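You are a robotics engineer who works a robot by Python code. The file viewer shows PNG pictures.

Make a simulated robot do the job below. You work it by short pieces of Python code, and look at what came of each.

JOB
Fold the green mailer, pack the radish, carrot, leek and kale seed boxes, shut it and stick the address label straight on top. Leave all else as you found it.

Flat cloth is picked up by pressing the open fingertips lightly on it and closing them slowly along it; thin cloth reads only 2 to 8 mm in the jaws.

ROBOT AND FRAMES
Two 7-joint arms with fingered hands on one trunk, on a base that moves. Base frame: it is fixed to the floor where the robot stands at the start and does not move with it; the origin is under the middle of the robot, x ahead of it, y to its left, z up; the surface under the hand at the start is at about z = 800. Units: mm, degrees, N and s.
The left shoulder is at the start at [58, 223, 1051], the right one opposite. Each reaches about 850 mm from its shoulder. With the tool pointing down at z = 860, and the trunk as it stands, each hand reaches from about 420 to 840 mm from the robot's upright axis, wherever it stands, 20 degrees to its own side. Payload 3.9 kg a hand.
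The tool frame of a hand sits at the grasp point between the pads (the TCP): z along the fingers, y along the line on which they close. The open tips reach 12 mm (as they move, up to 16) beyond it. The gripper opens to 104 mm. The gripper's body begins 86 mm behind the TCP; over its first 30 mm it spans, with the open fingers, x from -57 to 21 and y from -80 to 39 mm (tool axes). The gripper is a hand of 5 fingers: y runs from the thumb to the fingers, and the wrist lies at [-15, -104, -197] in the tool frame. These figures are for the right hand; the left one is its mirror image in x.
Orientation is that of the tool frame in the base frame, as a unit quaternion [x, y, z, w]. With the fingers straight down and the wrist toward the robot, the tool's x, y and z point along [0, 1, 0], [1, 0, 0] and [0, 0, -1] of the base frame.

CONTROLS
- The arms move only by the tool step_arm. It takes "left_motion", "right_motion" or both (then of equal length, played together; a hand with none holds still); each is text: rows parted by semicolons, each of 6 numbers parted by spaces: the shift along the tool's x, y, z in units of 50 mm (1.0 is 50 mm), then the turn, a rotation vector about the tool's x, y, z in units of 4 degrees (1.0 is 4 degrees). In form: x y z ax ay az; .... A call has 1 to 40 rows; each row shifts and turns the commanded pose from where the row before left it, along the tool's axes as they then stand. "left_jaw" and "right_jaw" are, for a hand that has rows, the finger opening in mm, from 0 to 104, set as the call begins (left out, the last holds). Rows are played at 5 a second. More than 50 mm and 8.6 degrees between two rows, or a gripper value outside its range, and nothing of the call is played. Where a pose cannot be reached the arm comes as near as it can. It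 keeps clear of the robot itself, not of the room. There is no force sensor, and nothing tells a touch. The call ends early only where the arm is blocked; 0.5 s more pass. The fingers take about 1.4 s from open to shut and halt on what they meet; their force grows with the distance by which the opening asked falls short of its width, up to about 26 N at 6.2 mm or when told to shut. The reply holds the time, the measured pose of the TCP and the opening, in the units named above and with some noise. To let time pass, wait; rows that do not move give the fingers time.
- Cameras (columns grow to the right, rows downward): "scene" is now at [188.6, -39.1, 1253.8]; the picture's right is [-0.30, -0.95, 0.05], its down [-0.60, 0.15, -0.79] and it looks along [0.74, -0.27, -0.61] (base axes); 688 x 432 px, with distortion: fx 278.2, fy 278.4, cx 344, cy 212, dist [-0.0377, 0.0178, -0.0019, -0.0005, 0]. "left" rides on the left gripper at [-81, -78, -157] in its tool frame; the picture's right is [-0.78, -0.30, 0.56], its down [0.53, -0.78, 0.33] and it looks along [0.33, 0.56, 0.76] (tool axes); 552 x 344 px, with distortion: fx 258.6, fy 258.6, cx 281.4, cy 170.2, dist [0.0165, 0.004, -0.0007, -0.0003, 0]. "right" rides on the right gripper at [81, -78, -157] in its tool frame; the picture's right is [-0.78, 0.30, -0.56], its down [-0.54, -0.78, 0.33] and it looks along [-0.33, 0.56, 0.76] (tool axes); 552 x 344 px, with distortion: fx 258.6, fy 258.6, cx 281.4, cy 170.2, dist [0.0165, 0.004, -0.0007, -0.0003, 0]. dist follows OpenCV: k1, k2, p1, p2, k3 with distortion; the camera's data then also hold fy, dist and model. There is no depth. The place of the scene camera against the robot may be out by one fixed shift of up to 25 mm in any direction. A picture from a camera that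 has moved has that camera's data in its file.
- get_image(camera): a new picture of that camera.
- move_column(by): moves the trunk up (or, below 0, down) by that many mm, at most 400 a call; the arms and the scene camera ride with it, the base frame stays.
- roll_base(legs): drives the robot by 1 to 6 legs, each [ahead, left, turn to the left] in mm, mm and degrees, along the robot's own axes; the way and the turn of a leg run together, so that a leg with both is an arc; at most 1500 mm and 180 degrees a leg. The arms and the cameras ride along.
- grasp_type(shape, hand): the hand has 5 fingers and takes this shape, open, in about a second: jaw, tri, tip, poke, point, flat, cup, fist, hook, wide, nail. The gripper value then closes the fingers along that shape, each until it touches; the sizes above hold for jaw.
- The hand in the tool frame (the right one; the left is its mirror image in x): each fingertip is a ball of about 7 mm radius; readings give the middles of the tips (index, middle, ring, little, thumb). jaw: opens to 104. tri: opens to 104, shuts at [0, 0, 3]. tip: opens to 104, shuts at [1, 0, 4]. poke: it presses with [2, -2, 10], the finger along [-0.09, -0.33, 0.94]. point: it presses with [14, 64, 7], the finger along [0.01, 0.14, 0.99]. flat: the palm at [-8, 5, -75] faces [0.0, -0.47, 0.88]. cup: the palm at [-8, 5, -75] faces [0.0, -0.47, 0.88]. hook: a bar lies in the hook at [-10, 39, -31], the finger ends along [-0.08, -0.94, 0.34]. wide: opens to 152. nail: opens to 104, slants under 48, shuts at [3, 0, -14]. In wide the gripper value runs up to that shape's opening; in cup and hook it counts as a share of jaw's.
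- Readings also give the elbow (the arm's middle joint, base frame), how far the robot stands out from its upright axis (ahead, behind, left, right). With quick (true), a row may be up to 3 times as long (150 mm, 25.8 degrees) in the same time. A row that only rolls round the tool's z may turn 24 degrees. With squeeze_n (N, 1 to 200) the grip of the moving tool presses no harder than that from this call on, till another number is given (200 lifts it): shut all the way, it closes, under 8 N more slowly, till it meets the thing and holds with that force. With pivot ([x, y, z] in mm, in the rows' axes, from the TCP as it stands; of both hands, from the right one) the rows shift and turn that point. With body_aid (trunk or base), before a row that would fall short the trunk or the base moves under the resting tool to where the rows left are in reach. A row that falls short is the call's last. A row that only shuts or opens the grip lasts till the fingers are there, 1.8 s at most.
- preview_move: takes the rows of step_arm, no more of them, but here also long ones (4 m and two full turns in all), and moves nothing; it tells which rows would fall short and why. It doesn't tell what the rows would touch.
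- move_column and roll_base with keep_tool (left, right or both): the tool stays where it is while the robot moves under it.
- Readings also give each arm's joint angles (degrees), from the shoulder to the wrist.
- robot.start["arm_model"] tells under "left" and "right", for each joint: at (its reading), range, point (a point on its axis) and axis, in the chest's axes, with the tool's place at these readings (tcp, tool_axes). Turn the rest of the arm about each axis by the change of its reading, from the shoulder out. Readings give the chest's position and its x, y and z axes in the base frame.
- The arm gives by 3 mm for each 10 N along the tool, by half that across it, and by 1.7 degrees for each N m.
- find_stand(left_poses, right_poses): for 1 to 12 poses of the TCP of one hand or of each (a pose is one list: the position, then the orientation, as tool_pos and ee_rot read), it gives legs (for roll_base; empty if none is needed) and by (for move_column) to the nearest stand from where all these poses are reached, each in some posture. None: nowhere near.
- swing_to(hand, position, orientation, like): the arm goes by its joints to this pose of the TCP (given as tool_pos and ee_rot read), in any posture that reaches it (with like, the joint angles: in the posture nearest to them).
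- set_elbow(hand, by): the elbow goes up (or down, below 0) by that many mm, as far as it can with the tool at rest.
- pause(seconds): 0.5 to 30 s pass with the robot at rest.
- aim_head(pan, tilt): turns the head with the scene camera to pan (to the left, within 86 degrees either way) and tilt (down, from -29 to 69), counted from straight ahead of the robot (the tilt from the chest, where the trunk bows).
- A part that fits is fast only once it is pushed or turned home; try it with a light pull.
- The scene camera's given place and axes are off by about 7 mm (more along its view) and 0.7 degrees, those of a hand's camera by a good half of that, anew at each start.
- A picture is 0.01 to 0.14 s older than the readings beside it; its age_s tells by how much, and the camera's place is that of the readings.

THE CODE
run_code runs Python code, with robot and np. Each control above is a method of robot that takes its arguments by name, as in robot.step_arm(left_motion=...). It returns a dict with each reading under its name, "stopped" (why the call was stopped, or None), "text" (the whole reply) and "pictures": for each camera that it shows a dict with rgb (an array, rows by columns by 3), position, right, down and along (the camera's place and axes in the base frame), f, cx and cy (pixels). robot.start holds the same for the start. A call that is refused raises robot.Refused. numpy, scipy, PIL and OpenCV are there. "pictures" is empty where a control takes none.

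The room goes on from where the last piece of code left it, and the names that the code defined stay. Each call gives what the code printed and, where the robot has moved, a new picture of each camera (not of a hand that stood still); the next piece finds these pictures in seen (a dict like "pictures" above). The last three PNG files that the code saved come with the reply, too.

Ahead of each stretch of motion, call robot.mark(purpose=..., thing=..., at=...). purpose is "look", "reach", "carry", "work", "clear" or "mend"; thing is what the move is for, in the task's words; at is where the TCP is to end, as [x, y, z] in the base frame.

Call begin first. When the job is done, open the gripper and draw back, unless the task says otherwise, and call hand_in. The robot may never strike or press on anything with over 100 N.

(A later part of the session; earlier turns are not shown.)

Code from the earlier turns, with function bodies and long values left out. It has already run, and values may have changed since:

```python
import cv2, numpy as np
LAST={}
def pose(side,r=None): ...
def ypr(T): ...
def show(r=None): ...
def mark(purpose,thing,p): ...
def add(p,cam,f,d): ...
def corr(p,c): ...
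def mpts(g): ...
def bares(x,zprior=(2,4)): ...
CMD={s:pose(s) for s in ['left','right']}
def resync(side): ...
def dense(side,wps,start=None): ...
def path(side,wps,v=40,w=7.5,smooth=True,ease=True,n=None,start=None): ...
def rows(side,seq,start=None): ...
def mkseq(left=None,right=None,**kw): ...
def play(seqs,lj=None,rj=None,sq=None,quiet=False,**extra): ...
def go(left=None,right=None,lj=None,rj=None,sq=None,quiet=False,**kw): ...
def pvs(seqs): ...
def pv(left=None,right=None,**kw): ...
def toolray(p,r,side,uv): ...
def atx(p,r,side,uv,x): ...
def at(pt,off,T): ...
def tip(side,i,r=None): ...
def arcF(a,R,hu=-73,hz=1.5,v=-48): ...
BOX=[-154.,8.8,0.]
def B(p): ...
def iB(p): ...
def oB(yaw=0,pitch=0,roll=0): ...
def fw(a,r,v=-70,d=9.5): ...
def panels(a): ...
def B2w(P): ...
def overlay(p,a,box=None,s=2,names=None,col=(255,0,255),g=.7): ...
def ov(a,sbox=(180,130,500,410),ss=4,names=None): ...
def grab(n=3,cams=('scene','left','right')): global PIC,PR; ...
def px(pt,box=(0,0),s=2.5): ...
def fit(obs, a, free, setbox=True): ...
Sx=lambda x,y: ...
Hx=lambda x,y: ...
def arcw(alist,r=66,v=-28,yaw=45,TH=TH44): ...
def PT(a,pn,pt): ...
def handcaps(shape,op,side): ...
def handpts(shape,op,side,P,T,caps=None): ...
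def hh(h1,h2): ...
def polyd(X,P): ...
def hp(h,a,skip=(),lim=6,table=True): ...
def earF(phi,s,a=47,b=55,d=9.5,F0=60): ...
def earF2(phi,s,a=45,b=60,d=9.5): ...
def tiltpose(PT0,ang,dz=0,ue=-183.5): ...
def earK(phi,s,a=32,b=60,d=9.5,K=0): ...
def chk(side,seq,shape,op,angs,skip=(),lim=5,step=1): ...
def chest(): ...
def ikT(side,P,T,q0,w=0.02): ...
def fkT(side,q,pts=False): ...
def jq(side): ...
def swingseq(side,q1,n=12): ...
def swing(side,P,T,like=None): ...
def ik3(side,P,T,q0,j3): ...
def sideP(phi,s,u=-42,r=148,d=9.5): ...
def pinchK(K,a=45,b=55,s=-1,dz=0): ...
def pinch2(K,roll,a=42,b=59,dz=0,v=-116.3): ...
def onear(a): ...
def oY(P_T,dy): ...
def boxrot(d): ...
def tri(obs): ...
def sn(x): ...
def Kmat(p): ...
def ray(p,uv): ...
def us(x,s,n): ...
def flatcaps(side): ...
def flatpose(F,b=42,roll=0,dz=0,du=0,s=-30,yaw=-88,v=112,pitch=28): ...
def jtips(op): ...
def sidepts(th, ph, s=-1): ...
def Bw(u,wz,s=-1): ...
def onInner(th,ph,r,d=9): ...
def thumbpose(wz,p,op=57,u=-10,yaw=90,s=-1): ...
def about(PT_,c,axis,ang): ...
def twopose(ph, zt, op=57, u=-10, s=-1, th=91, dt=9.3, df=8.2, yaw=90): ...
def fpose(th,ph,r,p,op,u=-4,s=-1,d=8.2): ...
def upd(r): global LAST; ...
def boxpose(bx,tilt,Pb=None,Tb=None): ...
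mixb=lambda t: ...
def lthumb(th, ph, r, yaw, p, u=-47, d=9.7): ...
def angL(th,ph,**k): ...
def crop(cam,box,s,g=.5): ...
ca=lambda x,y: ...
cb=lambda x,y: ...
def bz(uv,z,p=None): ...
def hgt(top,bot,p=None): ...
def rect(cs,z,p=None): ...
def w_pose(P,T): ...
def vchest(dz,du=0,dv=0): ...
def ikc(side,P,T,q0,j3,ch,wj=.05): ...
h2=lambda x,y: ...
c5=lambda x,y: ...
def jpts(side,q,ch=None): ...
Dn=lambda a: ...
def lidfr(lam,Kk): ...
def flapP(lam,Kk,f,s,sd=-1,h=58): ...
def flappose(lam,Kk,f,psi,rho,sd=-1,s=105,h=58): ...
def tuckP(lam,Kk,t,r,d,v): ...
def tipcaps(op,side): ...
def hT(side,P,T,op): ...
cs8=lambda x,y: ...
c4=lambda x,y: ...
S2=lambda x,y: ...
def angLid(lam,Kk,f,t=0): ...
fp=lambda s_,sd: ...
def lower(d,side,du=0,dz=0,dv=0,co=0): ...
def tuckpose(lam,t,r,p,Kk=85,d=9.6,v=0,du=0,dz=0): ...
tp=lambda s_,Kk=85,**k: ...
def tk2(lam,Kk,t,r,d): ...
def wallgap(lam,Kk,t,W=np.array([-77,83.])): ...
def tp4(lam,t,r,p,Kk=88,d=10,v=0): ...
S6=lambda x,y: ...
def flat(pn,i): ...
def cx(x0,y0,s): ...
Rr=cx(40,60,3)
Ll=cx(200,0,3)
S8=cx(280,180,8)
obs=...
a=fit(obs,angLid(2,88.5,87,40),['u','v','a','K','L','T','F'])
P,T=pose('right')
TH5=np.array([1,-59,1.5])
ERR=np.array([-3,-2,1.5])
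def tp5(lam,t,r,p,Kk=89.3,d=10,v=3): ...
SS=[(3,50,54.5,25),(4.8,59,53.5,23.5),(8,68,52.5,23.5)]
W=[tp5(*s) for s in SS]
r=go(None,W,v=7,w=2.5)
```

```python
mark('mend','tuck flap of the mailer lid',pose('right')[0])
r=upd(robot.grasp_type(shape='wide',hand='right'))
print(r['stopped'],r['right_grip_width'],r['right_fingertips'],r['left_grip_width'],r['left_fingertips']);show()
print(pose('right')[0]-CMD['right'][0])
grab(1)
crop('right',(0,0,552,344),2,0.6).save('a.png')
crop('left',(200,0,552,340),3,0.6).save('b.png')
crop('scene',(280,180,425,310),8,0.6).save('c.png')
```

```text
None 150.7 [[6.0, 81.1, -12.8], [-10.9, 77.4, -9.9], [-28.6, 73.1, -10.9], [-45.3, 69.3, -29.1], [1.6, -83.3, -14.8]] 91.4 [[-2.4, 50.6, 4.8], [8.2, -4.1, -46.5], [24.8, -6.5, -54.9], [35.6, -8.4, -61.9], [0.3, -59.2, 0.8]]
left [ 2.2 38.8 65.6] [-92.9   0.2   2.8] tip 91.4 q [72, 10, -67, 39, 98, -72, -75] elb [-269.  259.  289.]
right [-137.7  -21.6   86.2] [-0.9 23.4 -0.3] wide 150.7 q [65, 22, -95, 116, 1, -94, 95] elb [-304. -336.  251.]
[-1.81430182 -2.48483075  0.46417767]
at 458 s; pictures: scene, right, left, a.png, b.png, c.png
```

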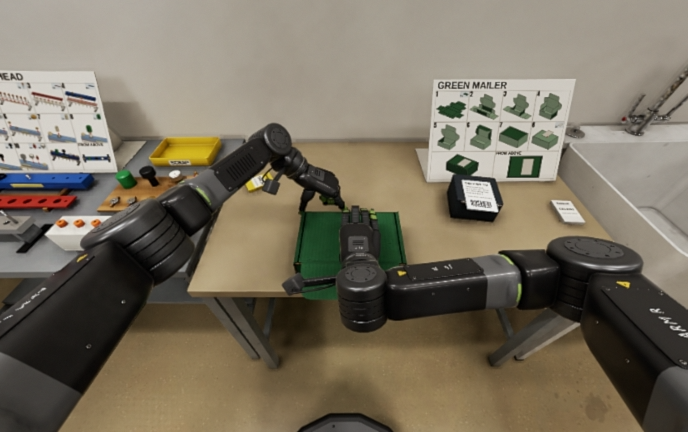

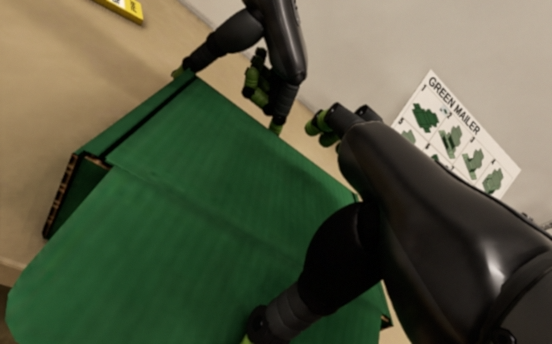

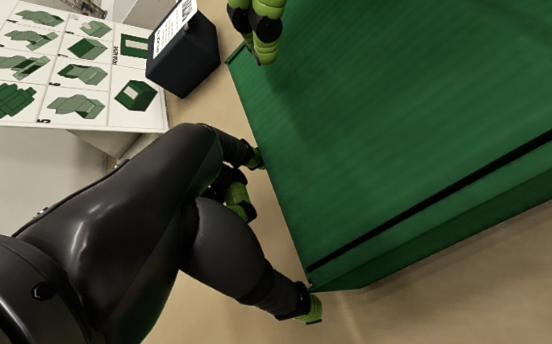

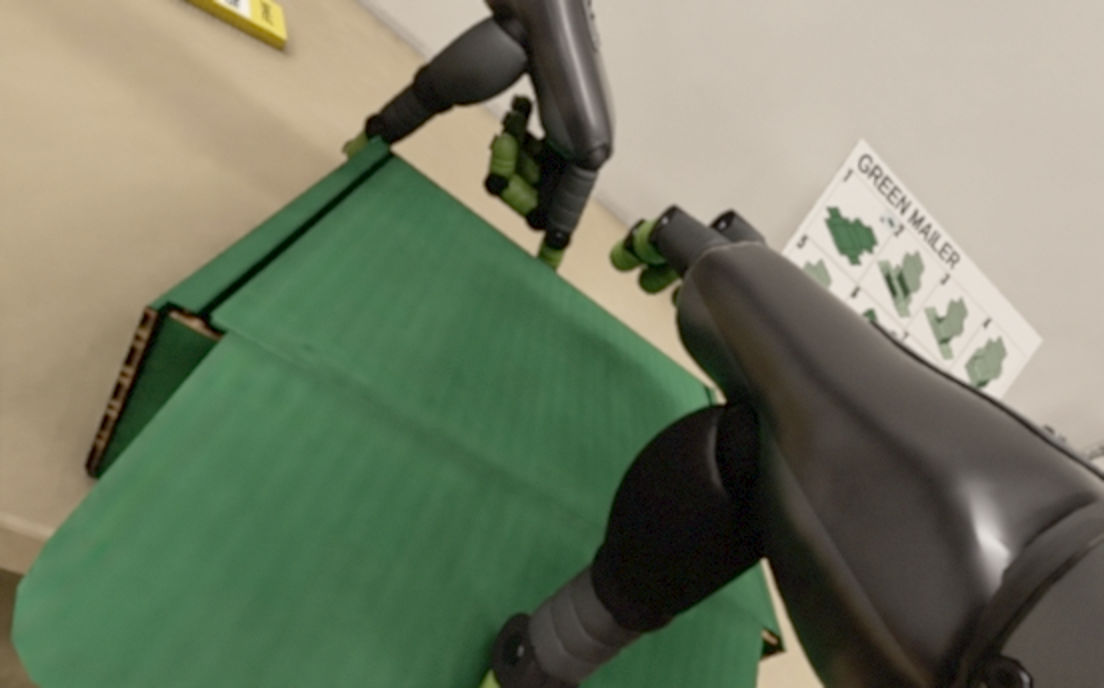

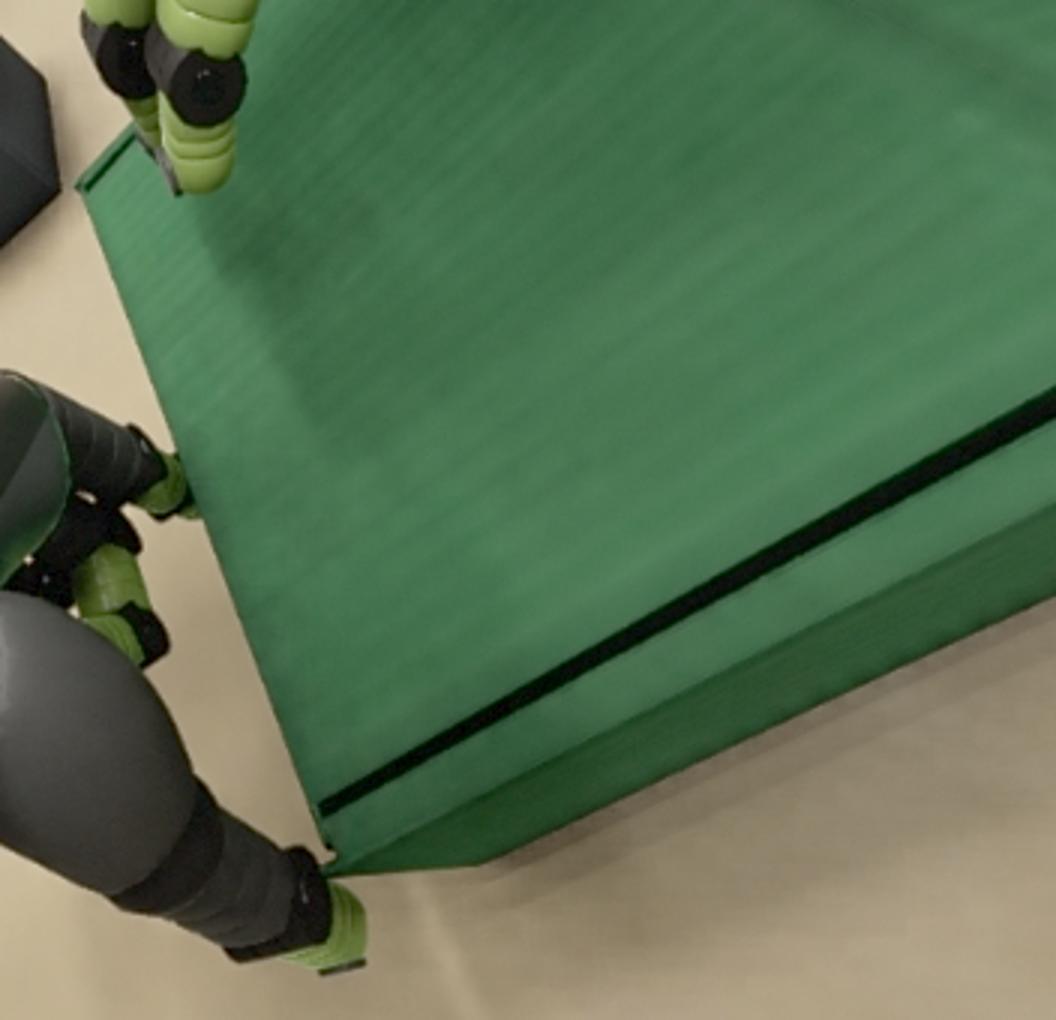

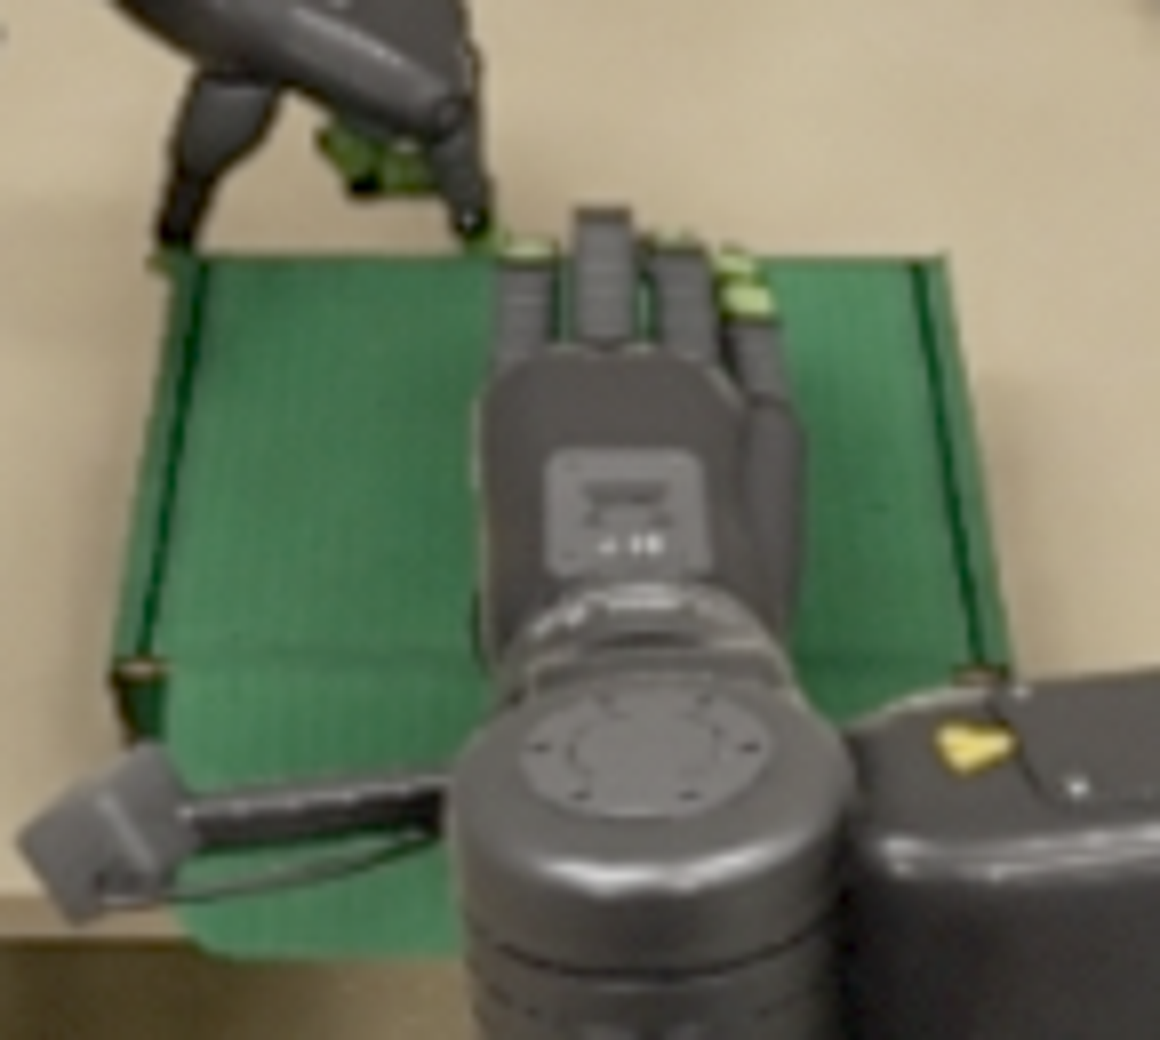

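```python
def toolray(pic,uv,x,PT):
    P,T=PT
    p0=bz(uv,0,pic);p1=bz(uv,50,pic)
    a0=T.T@(np.array(p0)-P);a1=T.T@(np.array(p1)-P);s=(x-a0[0])/(a1[0]-a0[0]);return (a0+s*(a1-a0)).round(1)
PT=pose('right')
print('wide IP',toolray(PIC['right'],np.array([256,325.5]),9,PT),'MP',toolray(PIC['right'],np.array([311,297]),9,PT))
print('tip flexed IP',toolray(PIC['right'],np.array([638,762])/2.5,9,PT),'ball',toolray(PIC['right'],np.array([607,772])/2.5,1,PT))
print('tip extended IP',toolray(PIC['right'],np.array([640,738])/2.5,9,PT),'ball',toolray(PIC['right'],np.array([610,790])/2.5,1,PT))
Rr=cx(0,0,2);Ll=cx(200,0,3);S8=cx(280,180,8)
obs=[('right','L',(306.5,107),Rr(212,322)),('right','base',(-76.5,119.5),Rr(89,470)),('right','L',(157,107),Rr(392,155)),('right','F',(-157,115.4),Rr(172,315)),('right','F',(-157,-115.4),Rr(773,640)),
('left','K',(157,116.5),Ll(328,846)),('left','K',(157,-116.5),Ll(86,195)),('left','base',(76.5,119.5),Ll(482,865)),('scene','L',(306.5,107),S8(152,655)),('scene','L',(306.5,-107),S8(975,662)),('right','T',(378.5,93),Rr(20,665)),('scene','T',(380,80),S8(230,955))]
a=fit(obs,angLid(2,88.5,87,25),['u','v','a','K','L','T','F'])
print(180-a['K']-a['L'])
THW=np.array([1.6,-83.3,-14.8])
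P,T=pose('right');print(iB(P+T@THW))
print(tk2(180-a['K']-a['L'],a['K'],a['T'],62,10))
ov(a,sbox=(260,170,440,310),ss=6)
```

```text
wide IP [  9.  -67.5 -32.6] MP [  9.  -54.  -67.1]
tip flexed IP [  9.  -59.1 -25.6] ball [  1.  -60.1   2.8]
tip extended IP [  9.  -54.6 -23.1] ball [  1.  -63.6  -1.8]
{'u': -86.3, 'v': -24.0, 'a': -0.6, 'K': 91.6, 'L': 88.4, 'T': 23.9, 'F': 87.8} res [ 0.4 -0.1  0.1 -2.6  1.8 -1.9 -3.1 -1.   3.9 -1.4  0.6 -0.1 -4.9 -2.8  1.1 -1.9  1.2  1.  -0.6 -0.4  0.1  0.3  3.  -0.4]
-0.0050391181460724965
[-133.75453296    3.98310849   66.76038461]
[-135.97520917   65.94089711]
at 458 s; pictures: a.png, b.png, c.png
```

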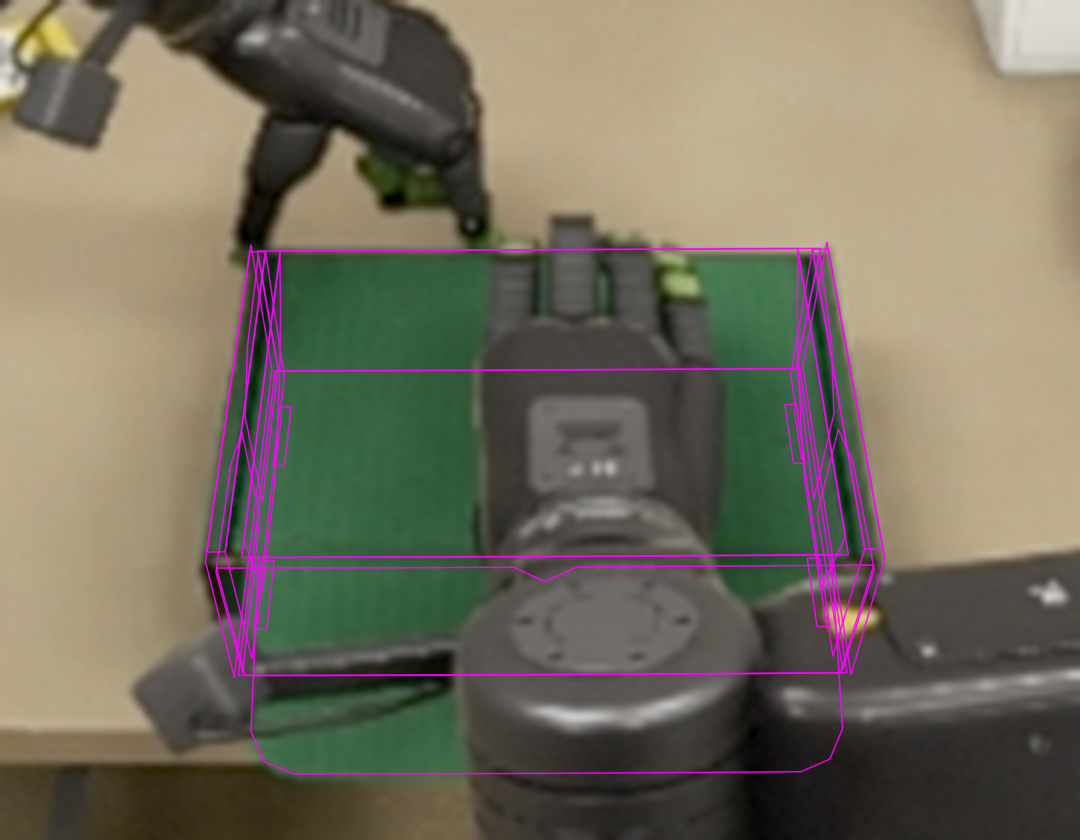

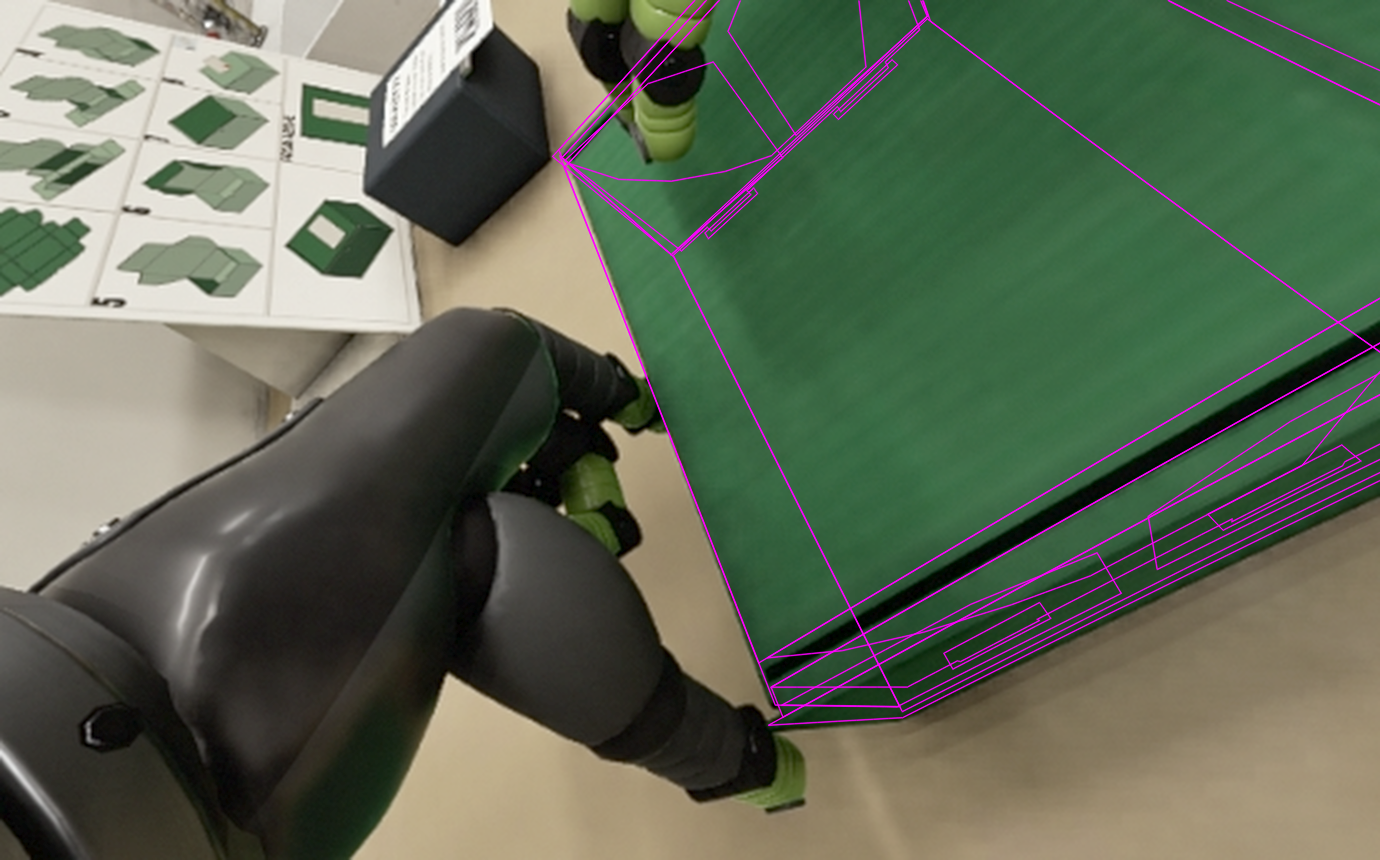

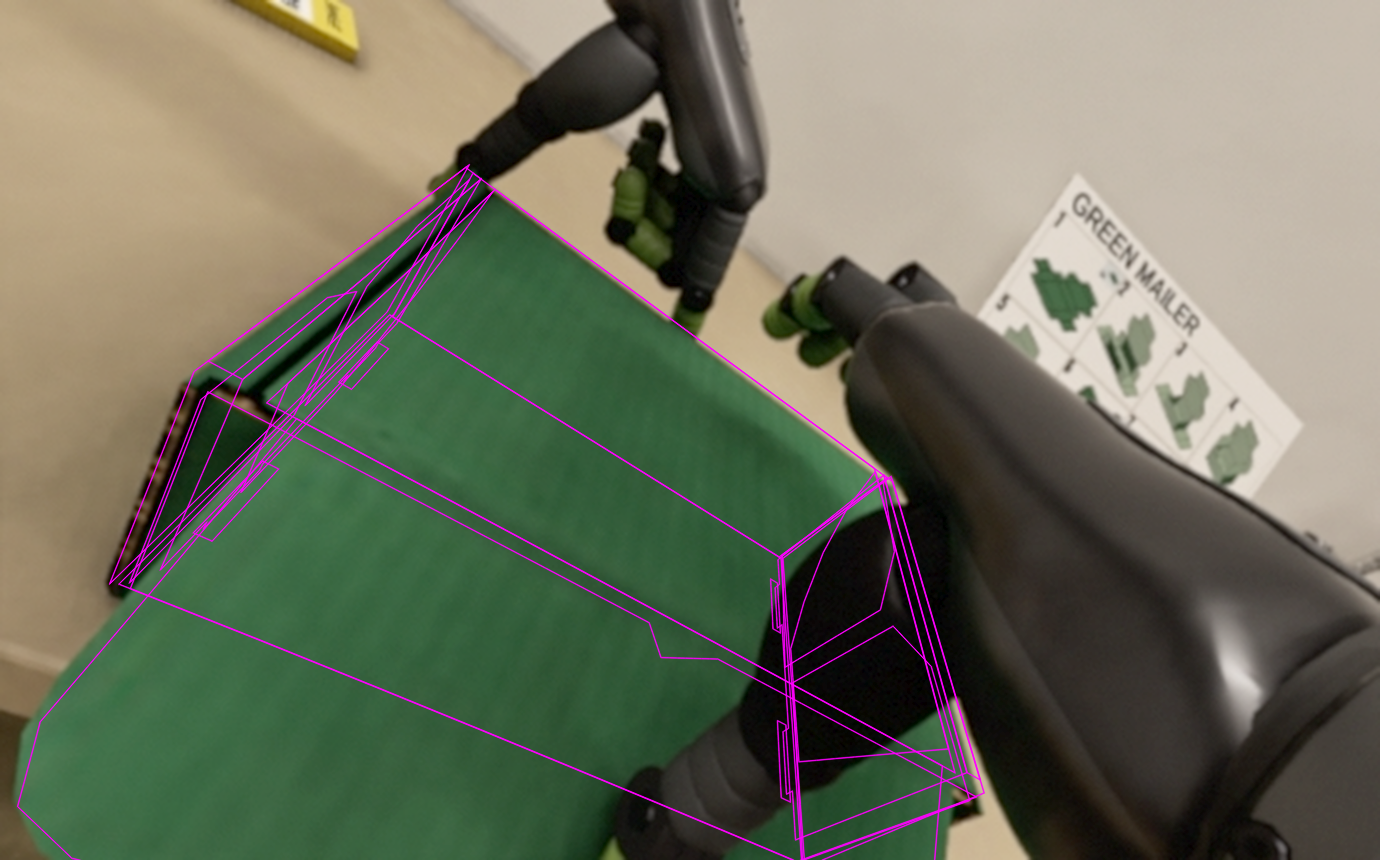

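```python
print(tipcaps(104,'right'))
WC=[('idx',[5,22,-76],[6,66,-55],9),('idx',[6,66,-55],[6,80,-32],8),('idxT',[6,80,-32],[6,81,-13],7),
('mid',[-9,22,-76],[-11,68,-58],9),('mid',[-11,68,-58],[-11,80,-30],8),('mid',[-11,80,-30],[-11,77,-10],7),
('ring',[-25,22,-78],[-28,64,-56],9),('ring',[-28,64,-56],[-28,75,-30],8),('ring',[-28,75,-30],[-28.6,73,-11],7),
('lit',[-39,22,-80],[-44,58,-62],9),('lit',[-44,58,-62],[-45,69,-29],8),
('th',[0,-35,-95],[0,-54,-67],15),('th',[0,-54,-67],[1,-67.5,-32.6],10),('thT',[1,-67.5,-32.6],[1.6,-83.3,-14.8],8.5)]
WC=[(n,np.array(p,float),np.array(q,float),r_) for n,p,q,r_ in WC]
def hW(P,T): return handpts('tip',104,'right',P,T,caps=WC)
BOX[:]=[-84.8,-24,-0.8];ERR=np.array([-3,-2,0.8])
def tpw(lam,t,r,p,Kk=90,d=10,v=3):
    P,T=at(tuckP(lam,Kk,t,r,d,v),THW,oB(0,p));return P-ERR,T
SS=[(0.5,35,60,24),(1.2,48,59,26),(2.1,58,58,28),(3.4,66,57.5,30),(6.5,73,57,32),(11,80,57,34),(18,88,56.5,37),(25,95,56.5,40),(31,100,56.5,42),(33,105,56.5,42),(27,104.5,56,42),(22,103.5,56,42)]
q=[65,22,-95,116,1,-94,95];hL=hT('left',*pose('left'),104)
print(iB(pose('right')[0]+pose('right')[1]@THW))
for s in SS:
    P,T=tpw(*s);h=hW(P+ERR,T);q,e=ikc('right',P,T,q,-95,chest())
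    print(s,tk2(s[0],90,s[1],s[2],10).round(0),'tip',tk2(s[0],90,s[1],73.5,0).round(0),q,e,hp(h,angLid(s[0],90,87,s[1]),skip=[('thT','T')],lim=8),hh(h,hL)[0])
```

```text
[('wrist', array([ -15., -104., -197.]), array([ -15., -104., -197.]), 50), ('flange', array([ -15., -100., -192.]), array([ -15.,  -60., -138.]), 33), ('palm', array([  -3.,  -45., -120.]), array([  3.,  22., -78.]), 16), ('palm', array([ -18.,  -45., -120.]), array([-18.,  24., -78.]), 17), ('palm', array([ -35.,  -45., -120.]), array([-41.,  20., -82.]), 16), ('cam', array([  84.,  -83., -164.]), array([  84.,  -83., -164.]), 24), ('brk', array([  81.,  -82., -163.]), array([   5.,  -80., -165.]), 8), ('cable', array([  84., -100., -185.]), array([  40., -125., -205.]), 6), ('mid', array([ -9.,  22., -76.]), array([ -9.,  38., -38.]), 9), ('mid', array([ -9.,  38., -38.]), array([ -9.,  16., -33.]), 8), ('mid', array([ -9.,  16., -33.]), array([ -9.,  -3., -47.]), 7), ('ring', array([-25. ,  22. , -78.1]), array([-25.,  38., -45.]), 9), ('ring', array([-25.,  38., -45.]), array([-25.,  16., -40.]), 8), ('ring', array([-25.,  16., -40.]), array([-25.,  -3., -54.]), 7), ('lit', array([-39. ,  22. , -80.5]), array([-39.,  38., -53.]), 9), ('lit', array([-39.,  38., -53.]), array([-39.,  16., -48.]), 8), ('lit', array([-39.,  16., -48.]), array([-39.,  -3., -62.]), 7), ('idx', array([  5.,  22., -76.]), array([  2.  ,  54.84, -38.  ]), 9), ('idx', array([  2.  ,  54.84, -38.  ]), array([  1. ,  58.4, -14. ]), 8), ('idxT', array([  1. ,  58.4, -14. ]), array([ 0. , 59. ,  3.5]), 7), ('th', array([  0., -35., -95.]), array([  0. , -53.8, -58. ]), 14), ('th', array([  0. , -53.8, -58. ]), array([  0. , -58.8, -18. ]), 10), ('thT', array([  0. , -58.8, -18. ]), array([  0. , -59.6,   2.6]), 8.5)]
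[-135.3000712     3.4970999    66.76038461]
(0.5, 35, 60, 24) [-128.   58.] tip [-134.   42.] [64, 23, -95, 113, -1, -91, 95] 0.0 {} 42
(1.2, 48, 59, 26) [-121.   49.] tip [-123.   32.] [62, 23, -95, 112, -5, -90, 95] 0.0 {} 37
(2.1, 58, 58, 28) [-114.   45.] tip [-114.   27.] [61, 23, -95, 111, -7, -89, 95] 0.0 {('th', 'T'): 7} 33
(3.4, 66, 57.5, 30) [-108.   44.] tip [-107.   26.] [61, 23, -95, 110, -10, -89, 95] 0.0 {('th', 'T'): 5} 31
(6.5, 73, 57, 32) [-104.   51.] tip [-101.   32.] [61, 23, -95, 111, -12, -89, 95] 0.0 {('th', 'T'): 5} 32
(11, 80, 57, 34) [-100.   61.] tip [-97.  42.] [62, 23, -95, 111, -13, -90, 95] 0.0 {('th', 'T'): 5} 32
(18, 88, 56.5, 37) [-94.  79.] tip [-91.  59.] [63, 23, -95, 113, -14, -92, 95] 0.0 {('th', 'T'): 5} 40
(25, 95, 56.5, 40) [-88.  96.] tip [-84.  76.] [65, 23, -95, 114, -16, -93, 94] 0.0 {('th', 'T'): 7} 54
(31, 100, 56.5, 42) [-81. 110.] tip [-78.  90.] [66, 23, -95, 115, -16, -93, 94] 0.0 {('th', 'T'): 8} 67
(33, 105, 56.5, 42) [-76. 113.] tip [-72.  94.] [67, 23, -95, 114, -15, -93, 94] 0.0 {('th', 'T'): 7} 67
(27, 104.5, 56, 42) [-79.  97.] tip [-73.  78.] [65, 23, -95, 113, -18, -92, 95] 0.0 {('th', 'T'): 4} 56
(22, 103.5, 56, 42) [-80.  84.] tip [-73.  65.] [62, 23, -95, 112, -20, -91, 95] 0.0 {('thT', 'F'): -1, ('th', 'T'): 3} 47
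at 458 s; pictures: none, as the robot has not moved
```

```python
SS=[(0.5,35,60.5,25),(1.2,48,60,28),(2.1,58,59.5,31),(3.2,66,59,33.5),(5.5,73,58.5,35.5),(10,80,58,37.5)]
W=[tpw(*s) for s in SS]
mark('work','tuck flap of the mailer lid',W[-1][0])
r=go(None,W,v=8,w=2.5)
print(r['right_fingertips'][-1],r['left_fingertips'][0],pose('left')[0]-CMD['left'][0])
P,T=pose('right');print(iB(P+T@THW))
grab(1)
ov(angLid(10,90,87,80),sbox=(260,170,440,310),ss=6)
```

```text
right [-110.5  -20.1   93.8] [-0.4 36.6 -0.3] err [-3.8  0.1 -1.2] [-0.2  0.9  0.2] w 152.1 q [64, 22, -100, 112, -15, -93, 99]
[-0.1, -84.0, -16.1] [-0.4, 58.4, 2.2] [2.32902477 1.68686511 1.9       ]
[-101.40270129    4.71445623   55.98316201]
at 462 s; pictures: scene, right, a.png, b.png, c.png
```

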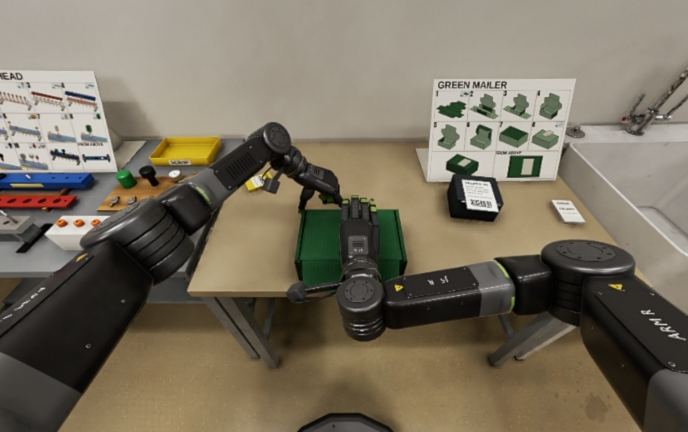

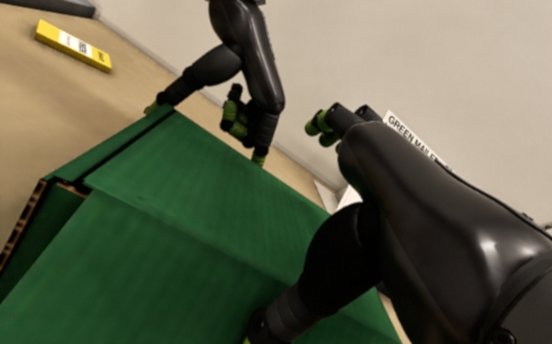

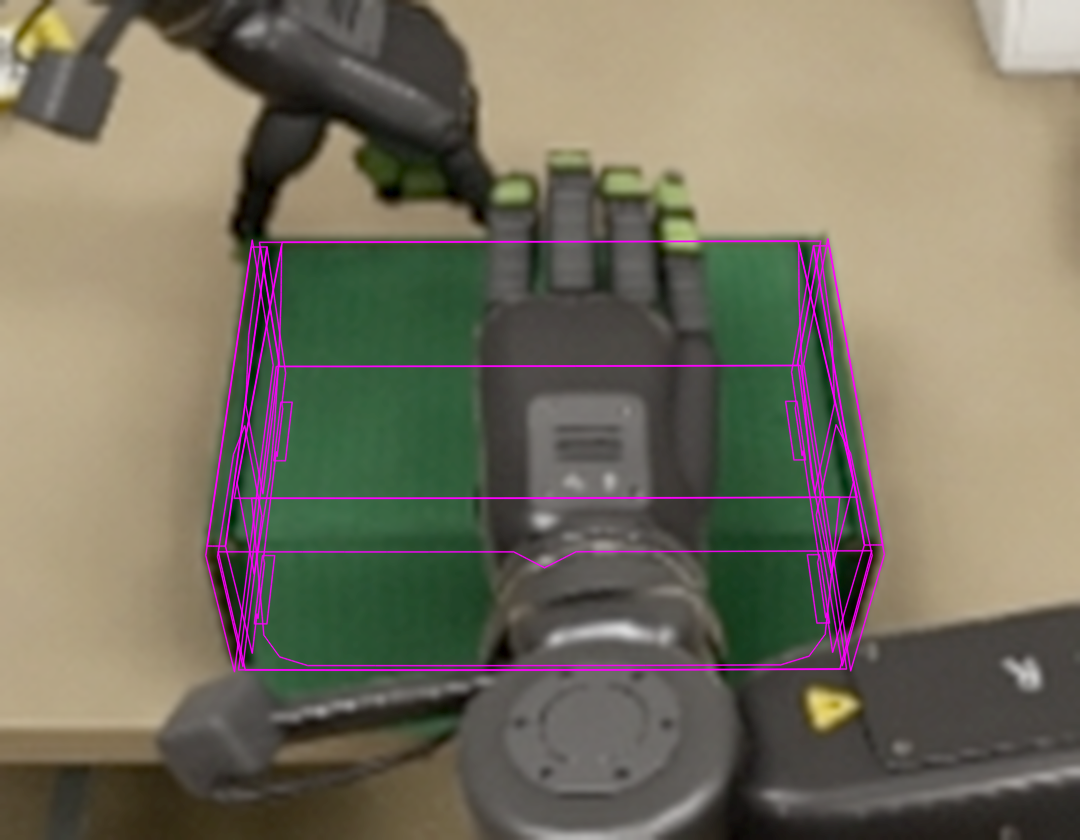

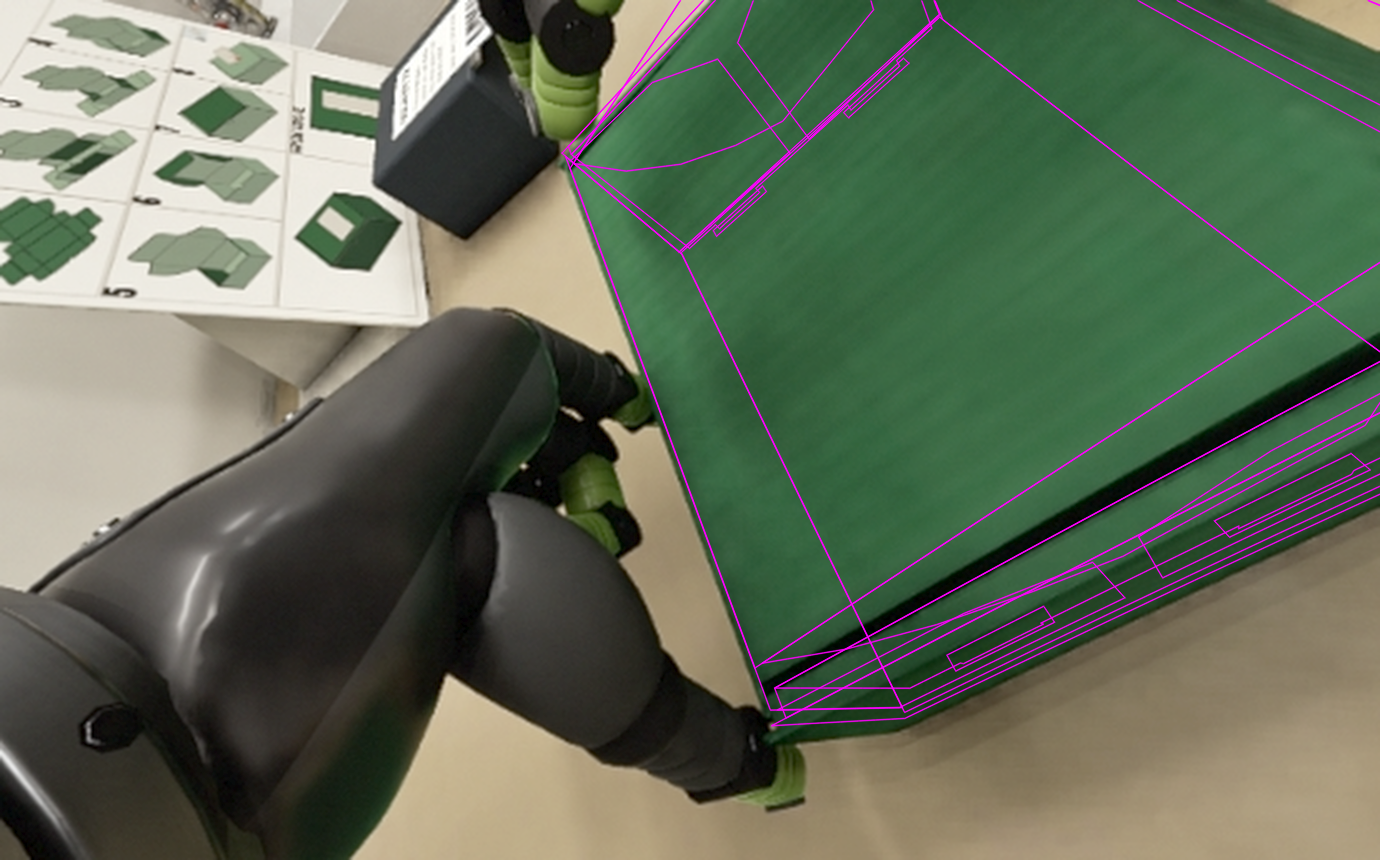

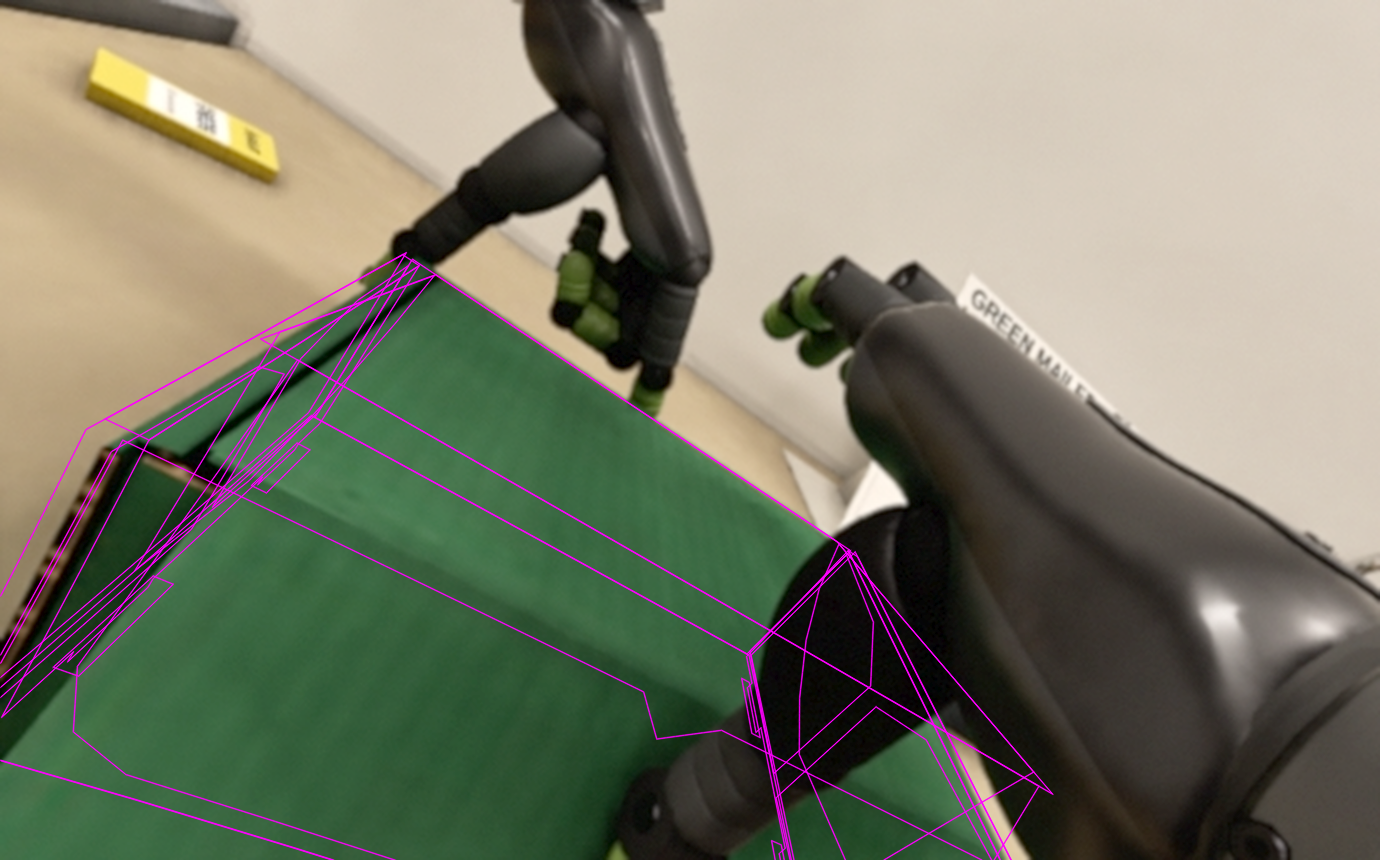

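```python
def thw(u,z,p,v=3,err=np.array([-1,-2,0.5])):
    P,T=at(B([u,v,z]),THW,oB(0,p));return P-err,T
W=[thw(-118,56,36),thw(-133,66,35),thw(-145,84,34),thw(-153,108,33),thw(-156,122,33)]
q=[64,22,-100,112,-15,-93,99]
for w_ in W: q,e=ikc('right',*w_,q,-98,chest());print(q,e)
mark('mend','tuck flap of the mailer lid',W[-1][0])
r=go(None,W,v=16,w=3)
print(r['right_fingertips'][-1],r['left_fingertips'][0],pose('left')[0]-CMD['left'][0])
P,T=pose('right');print(iB(P+T@THW))
grab(1)
crop('right',(0,0,552,344),2,0.6).save('a.png')
crop('left',(200,0,552,340),3,0.6).save('b.png')
crop('scene',(280,180,425,310),8,0.6).save('c.png')
```

```text
[61, 22, -98, 114, -17, -94, 97] 0.0
[62, 22, -98, 118, -15, -97, 96] 0.0
[64, 22, -98, 121, -12, -101, 96] 0.0
[68, 22, -98, 125, -7, -104, 96] 0.0
[71, 21, -98, 126, -4, -106, 97] 0.0
right [-161.8  -22.5  156.3] [-0.7 33.5 -0. ] err [ 0.  -3.   1.8] [-0.  -0.5  0.1] w 152.0 q [67, 22, -95, 127, -7, -106, 93]
[-0.3, -82.5, -15.3] [-0.9, 59.1, 2.3] [-0.10552765  1.74122041  0.6       ]
[-154.67356745    1.87000568  122.70391828]
at 467 s; pictures: scene, right, left, a.png, b.png, c.png
```

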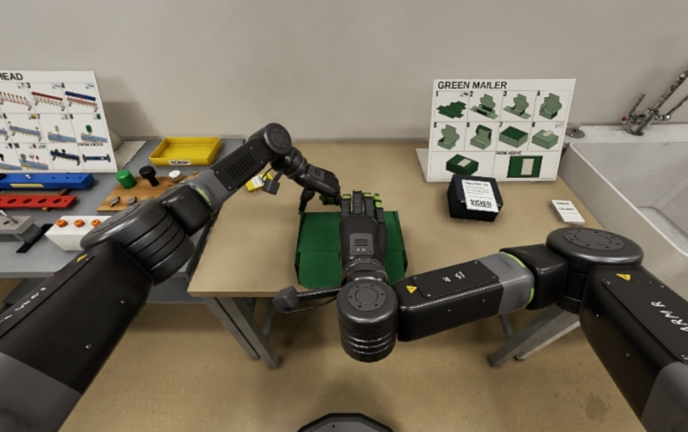

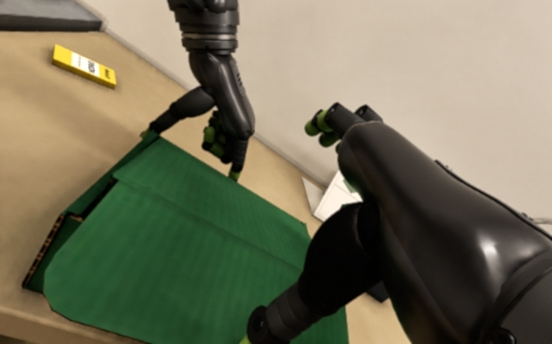

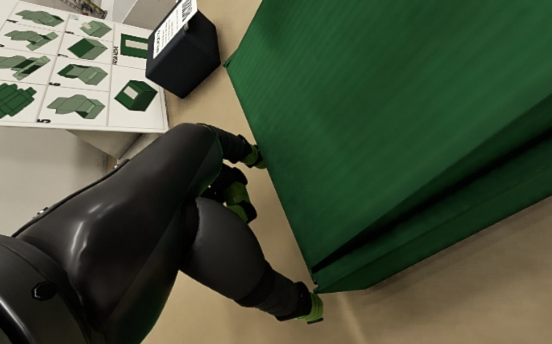

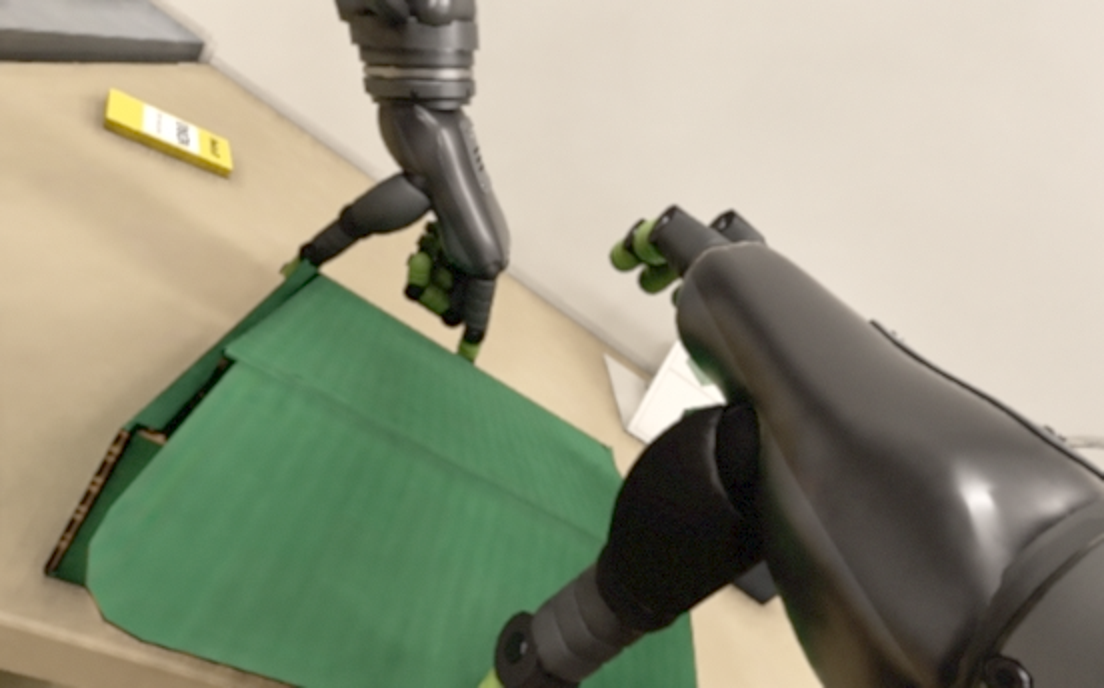

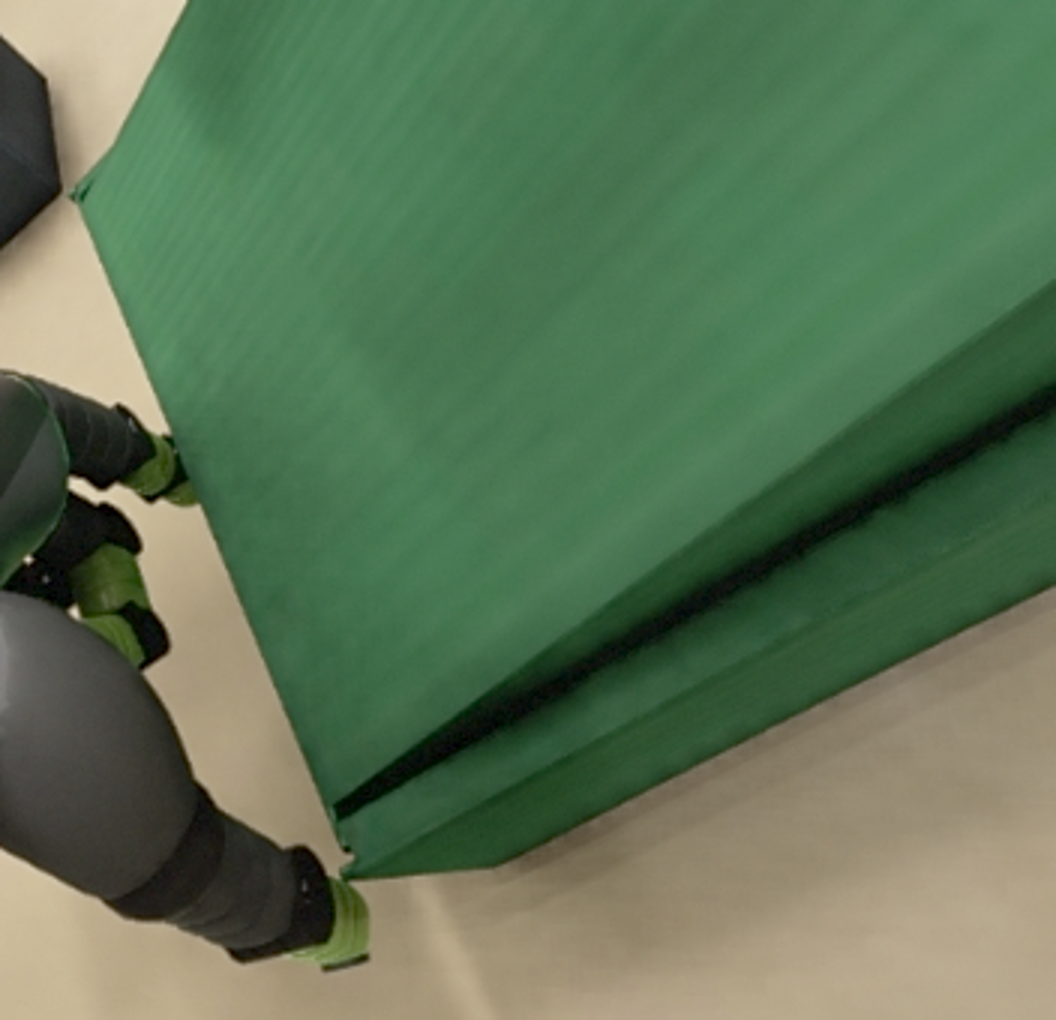

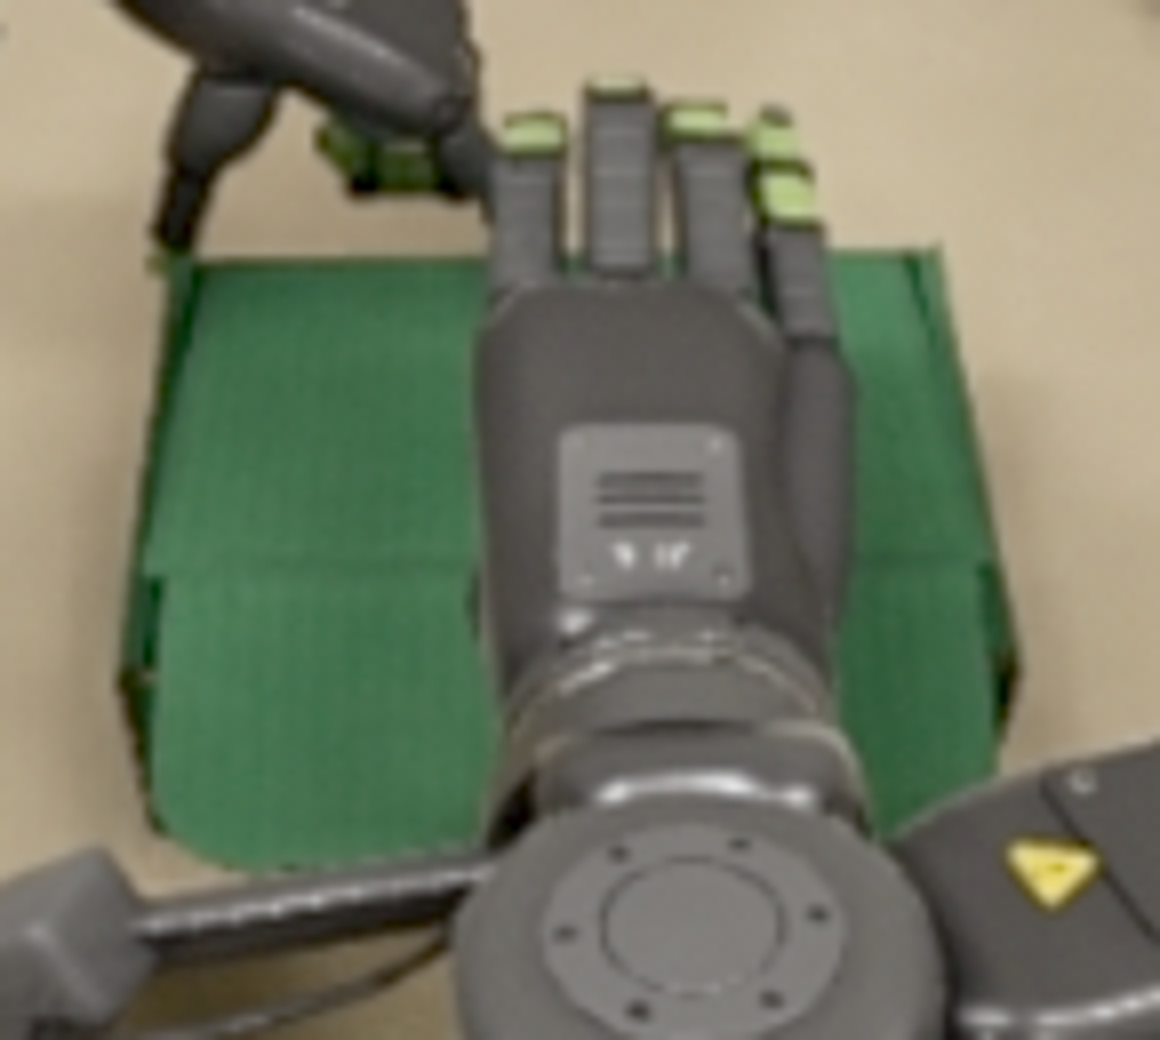

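```python
grab(3)
Rr=cx(0,0,2);Ll=cx(200,0,3);S8=cx(280,180,8)
obs=[('right','L',(306.5,107),Rr(225,355)),('right','base',(-76.5,119.5),Rr(47,570)),('right','L',(157,107),Rr(319,277)),('right','F',(-157,115.4),Rr(142,434)),('right','L',(157,-107),Rr(605,450)),
('left','K',(157,116.5),Ll(343,848)),('left','K',(157,-116.5),Ll(76,202)),('left','base',(76.5,119.5),Ll(497,866)),('scene','L',(306.5,107),S8(143,572)),('scene','L',(306.5,-107),S8(997,560)),('right','T',(376,96),Rr(103,620)),('right','T',(366,101),Rr(87,570)),('scene','T',(380,80),S8(225,868))]
a=fit(obs,angLid(14,90,87,22),['u','v','a','K','L','T','F'])
lam=180-a['K']-a['L'];print(lam,'tip',tk2(lam,a['K'],a['T'],73.5,0))
P,T=pose('right');print(iB(P+T@THW))
ov(a,sbox=(260,170,440,310),ss=6)
print(hp(hT('left',*pose('left'),104),a,lim=10))
```

```text
{'u': -85.8, 'v': -24.8, 'a': 1.5, 'K': 92.1, 'L': 75.1, 'T': 45.1, 'F': 88.3} res [-1.3  3.5  1.5 -1.   0.9 -3.  -0.6 -0.5 -3.3 -7.5  3.9 -1.2 -3.9 -1.6  2.3 -2.   2.1  2.2  0.2  0.1 -8.5 -2.   4.3 -2.   5.7  2.1]
12.82937620389579 tip [-134.35180078   75.94958581]
[-153.41179663    8.87423245  122.70391828]
{('idx', 'K'): 1, ('idxT', 'K'): 2, ('th', 'K'): 9, ('idx', 'L'): 1, ('idxT', 'L'): 2, ('th', 'eKl'): 10, ('th', 'Sl'): 5, ('thT', 'Sl'): 7, ('th', 'Gl'): 9}
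at 472 s; pictures: a.png, b.png, c.png
```

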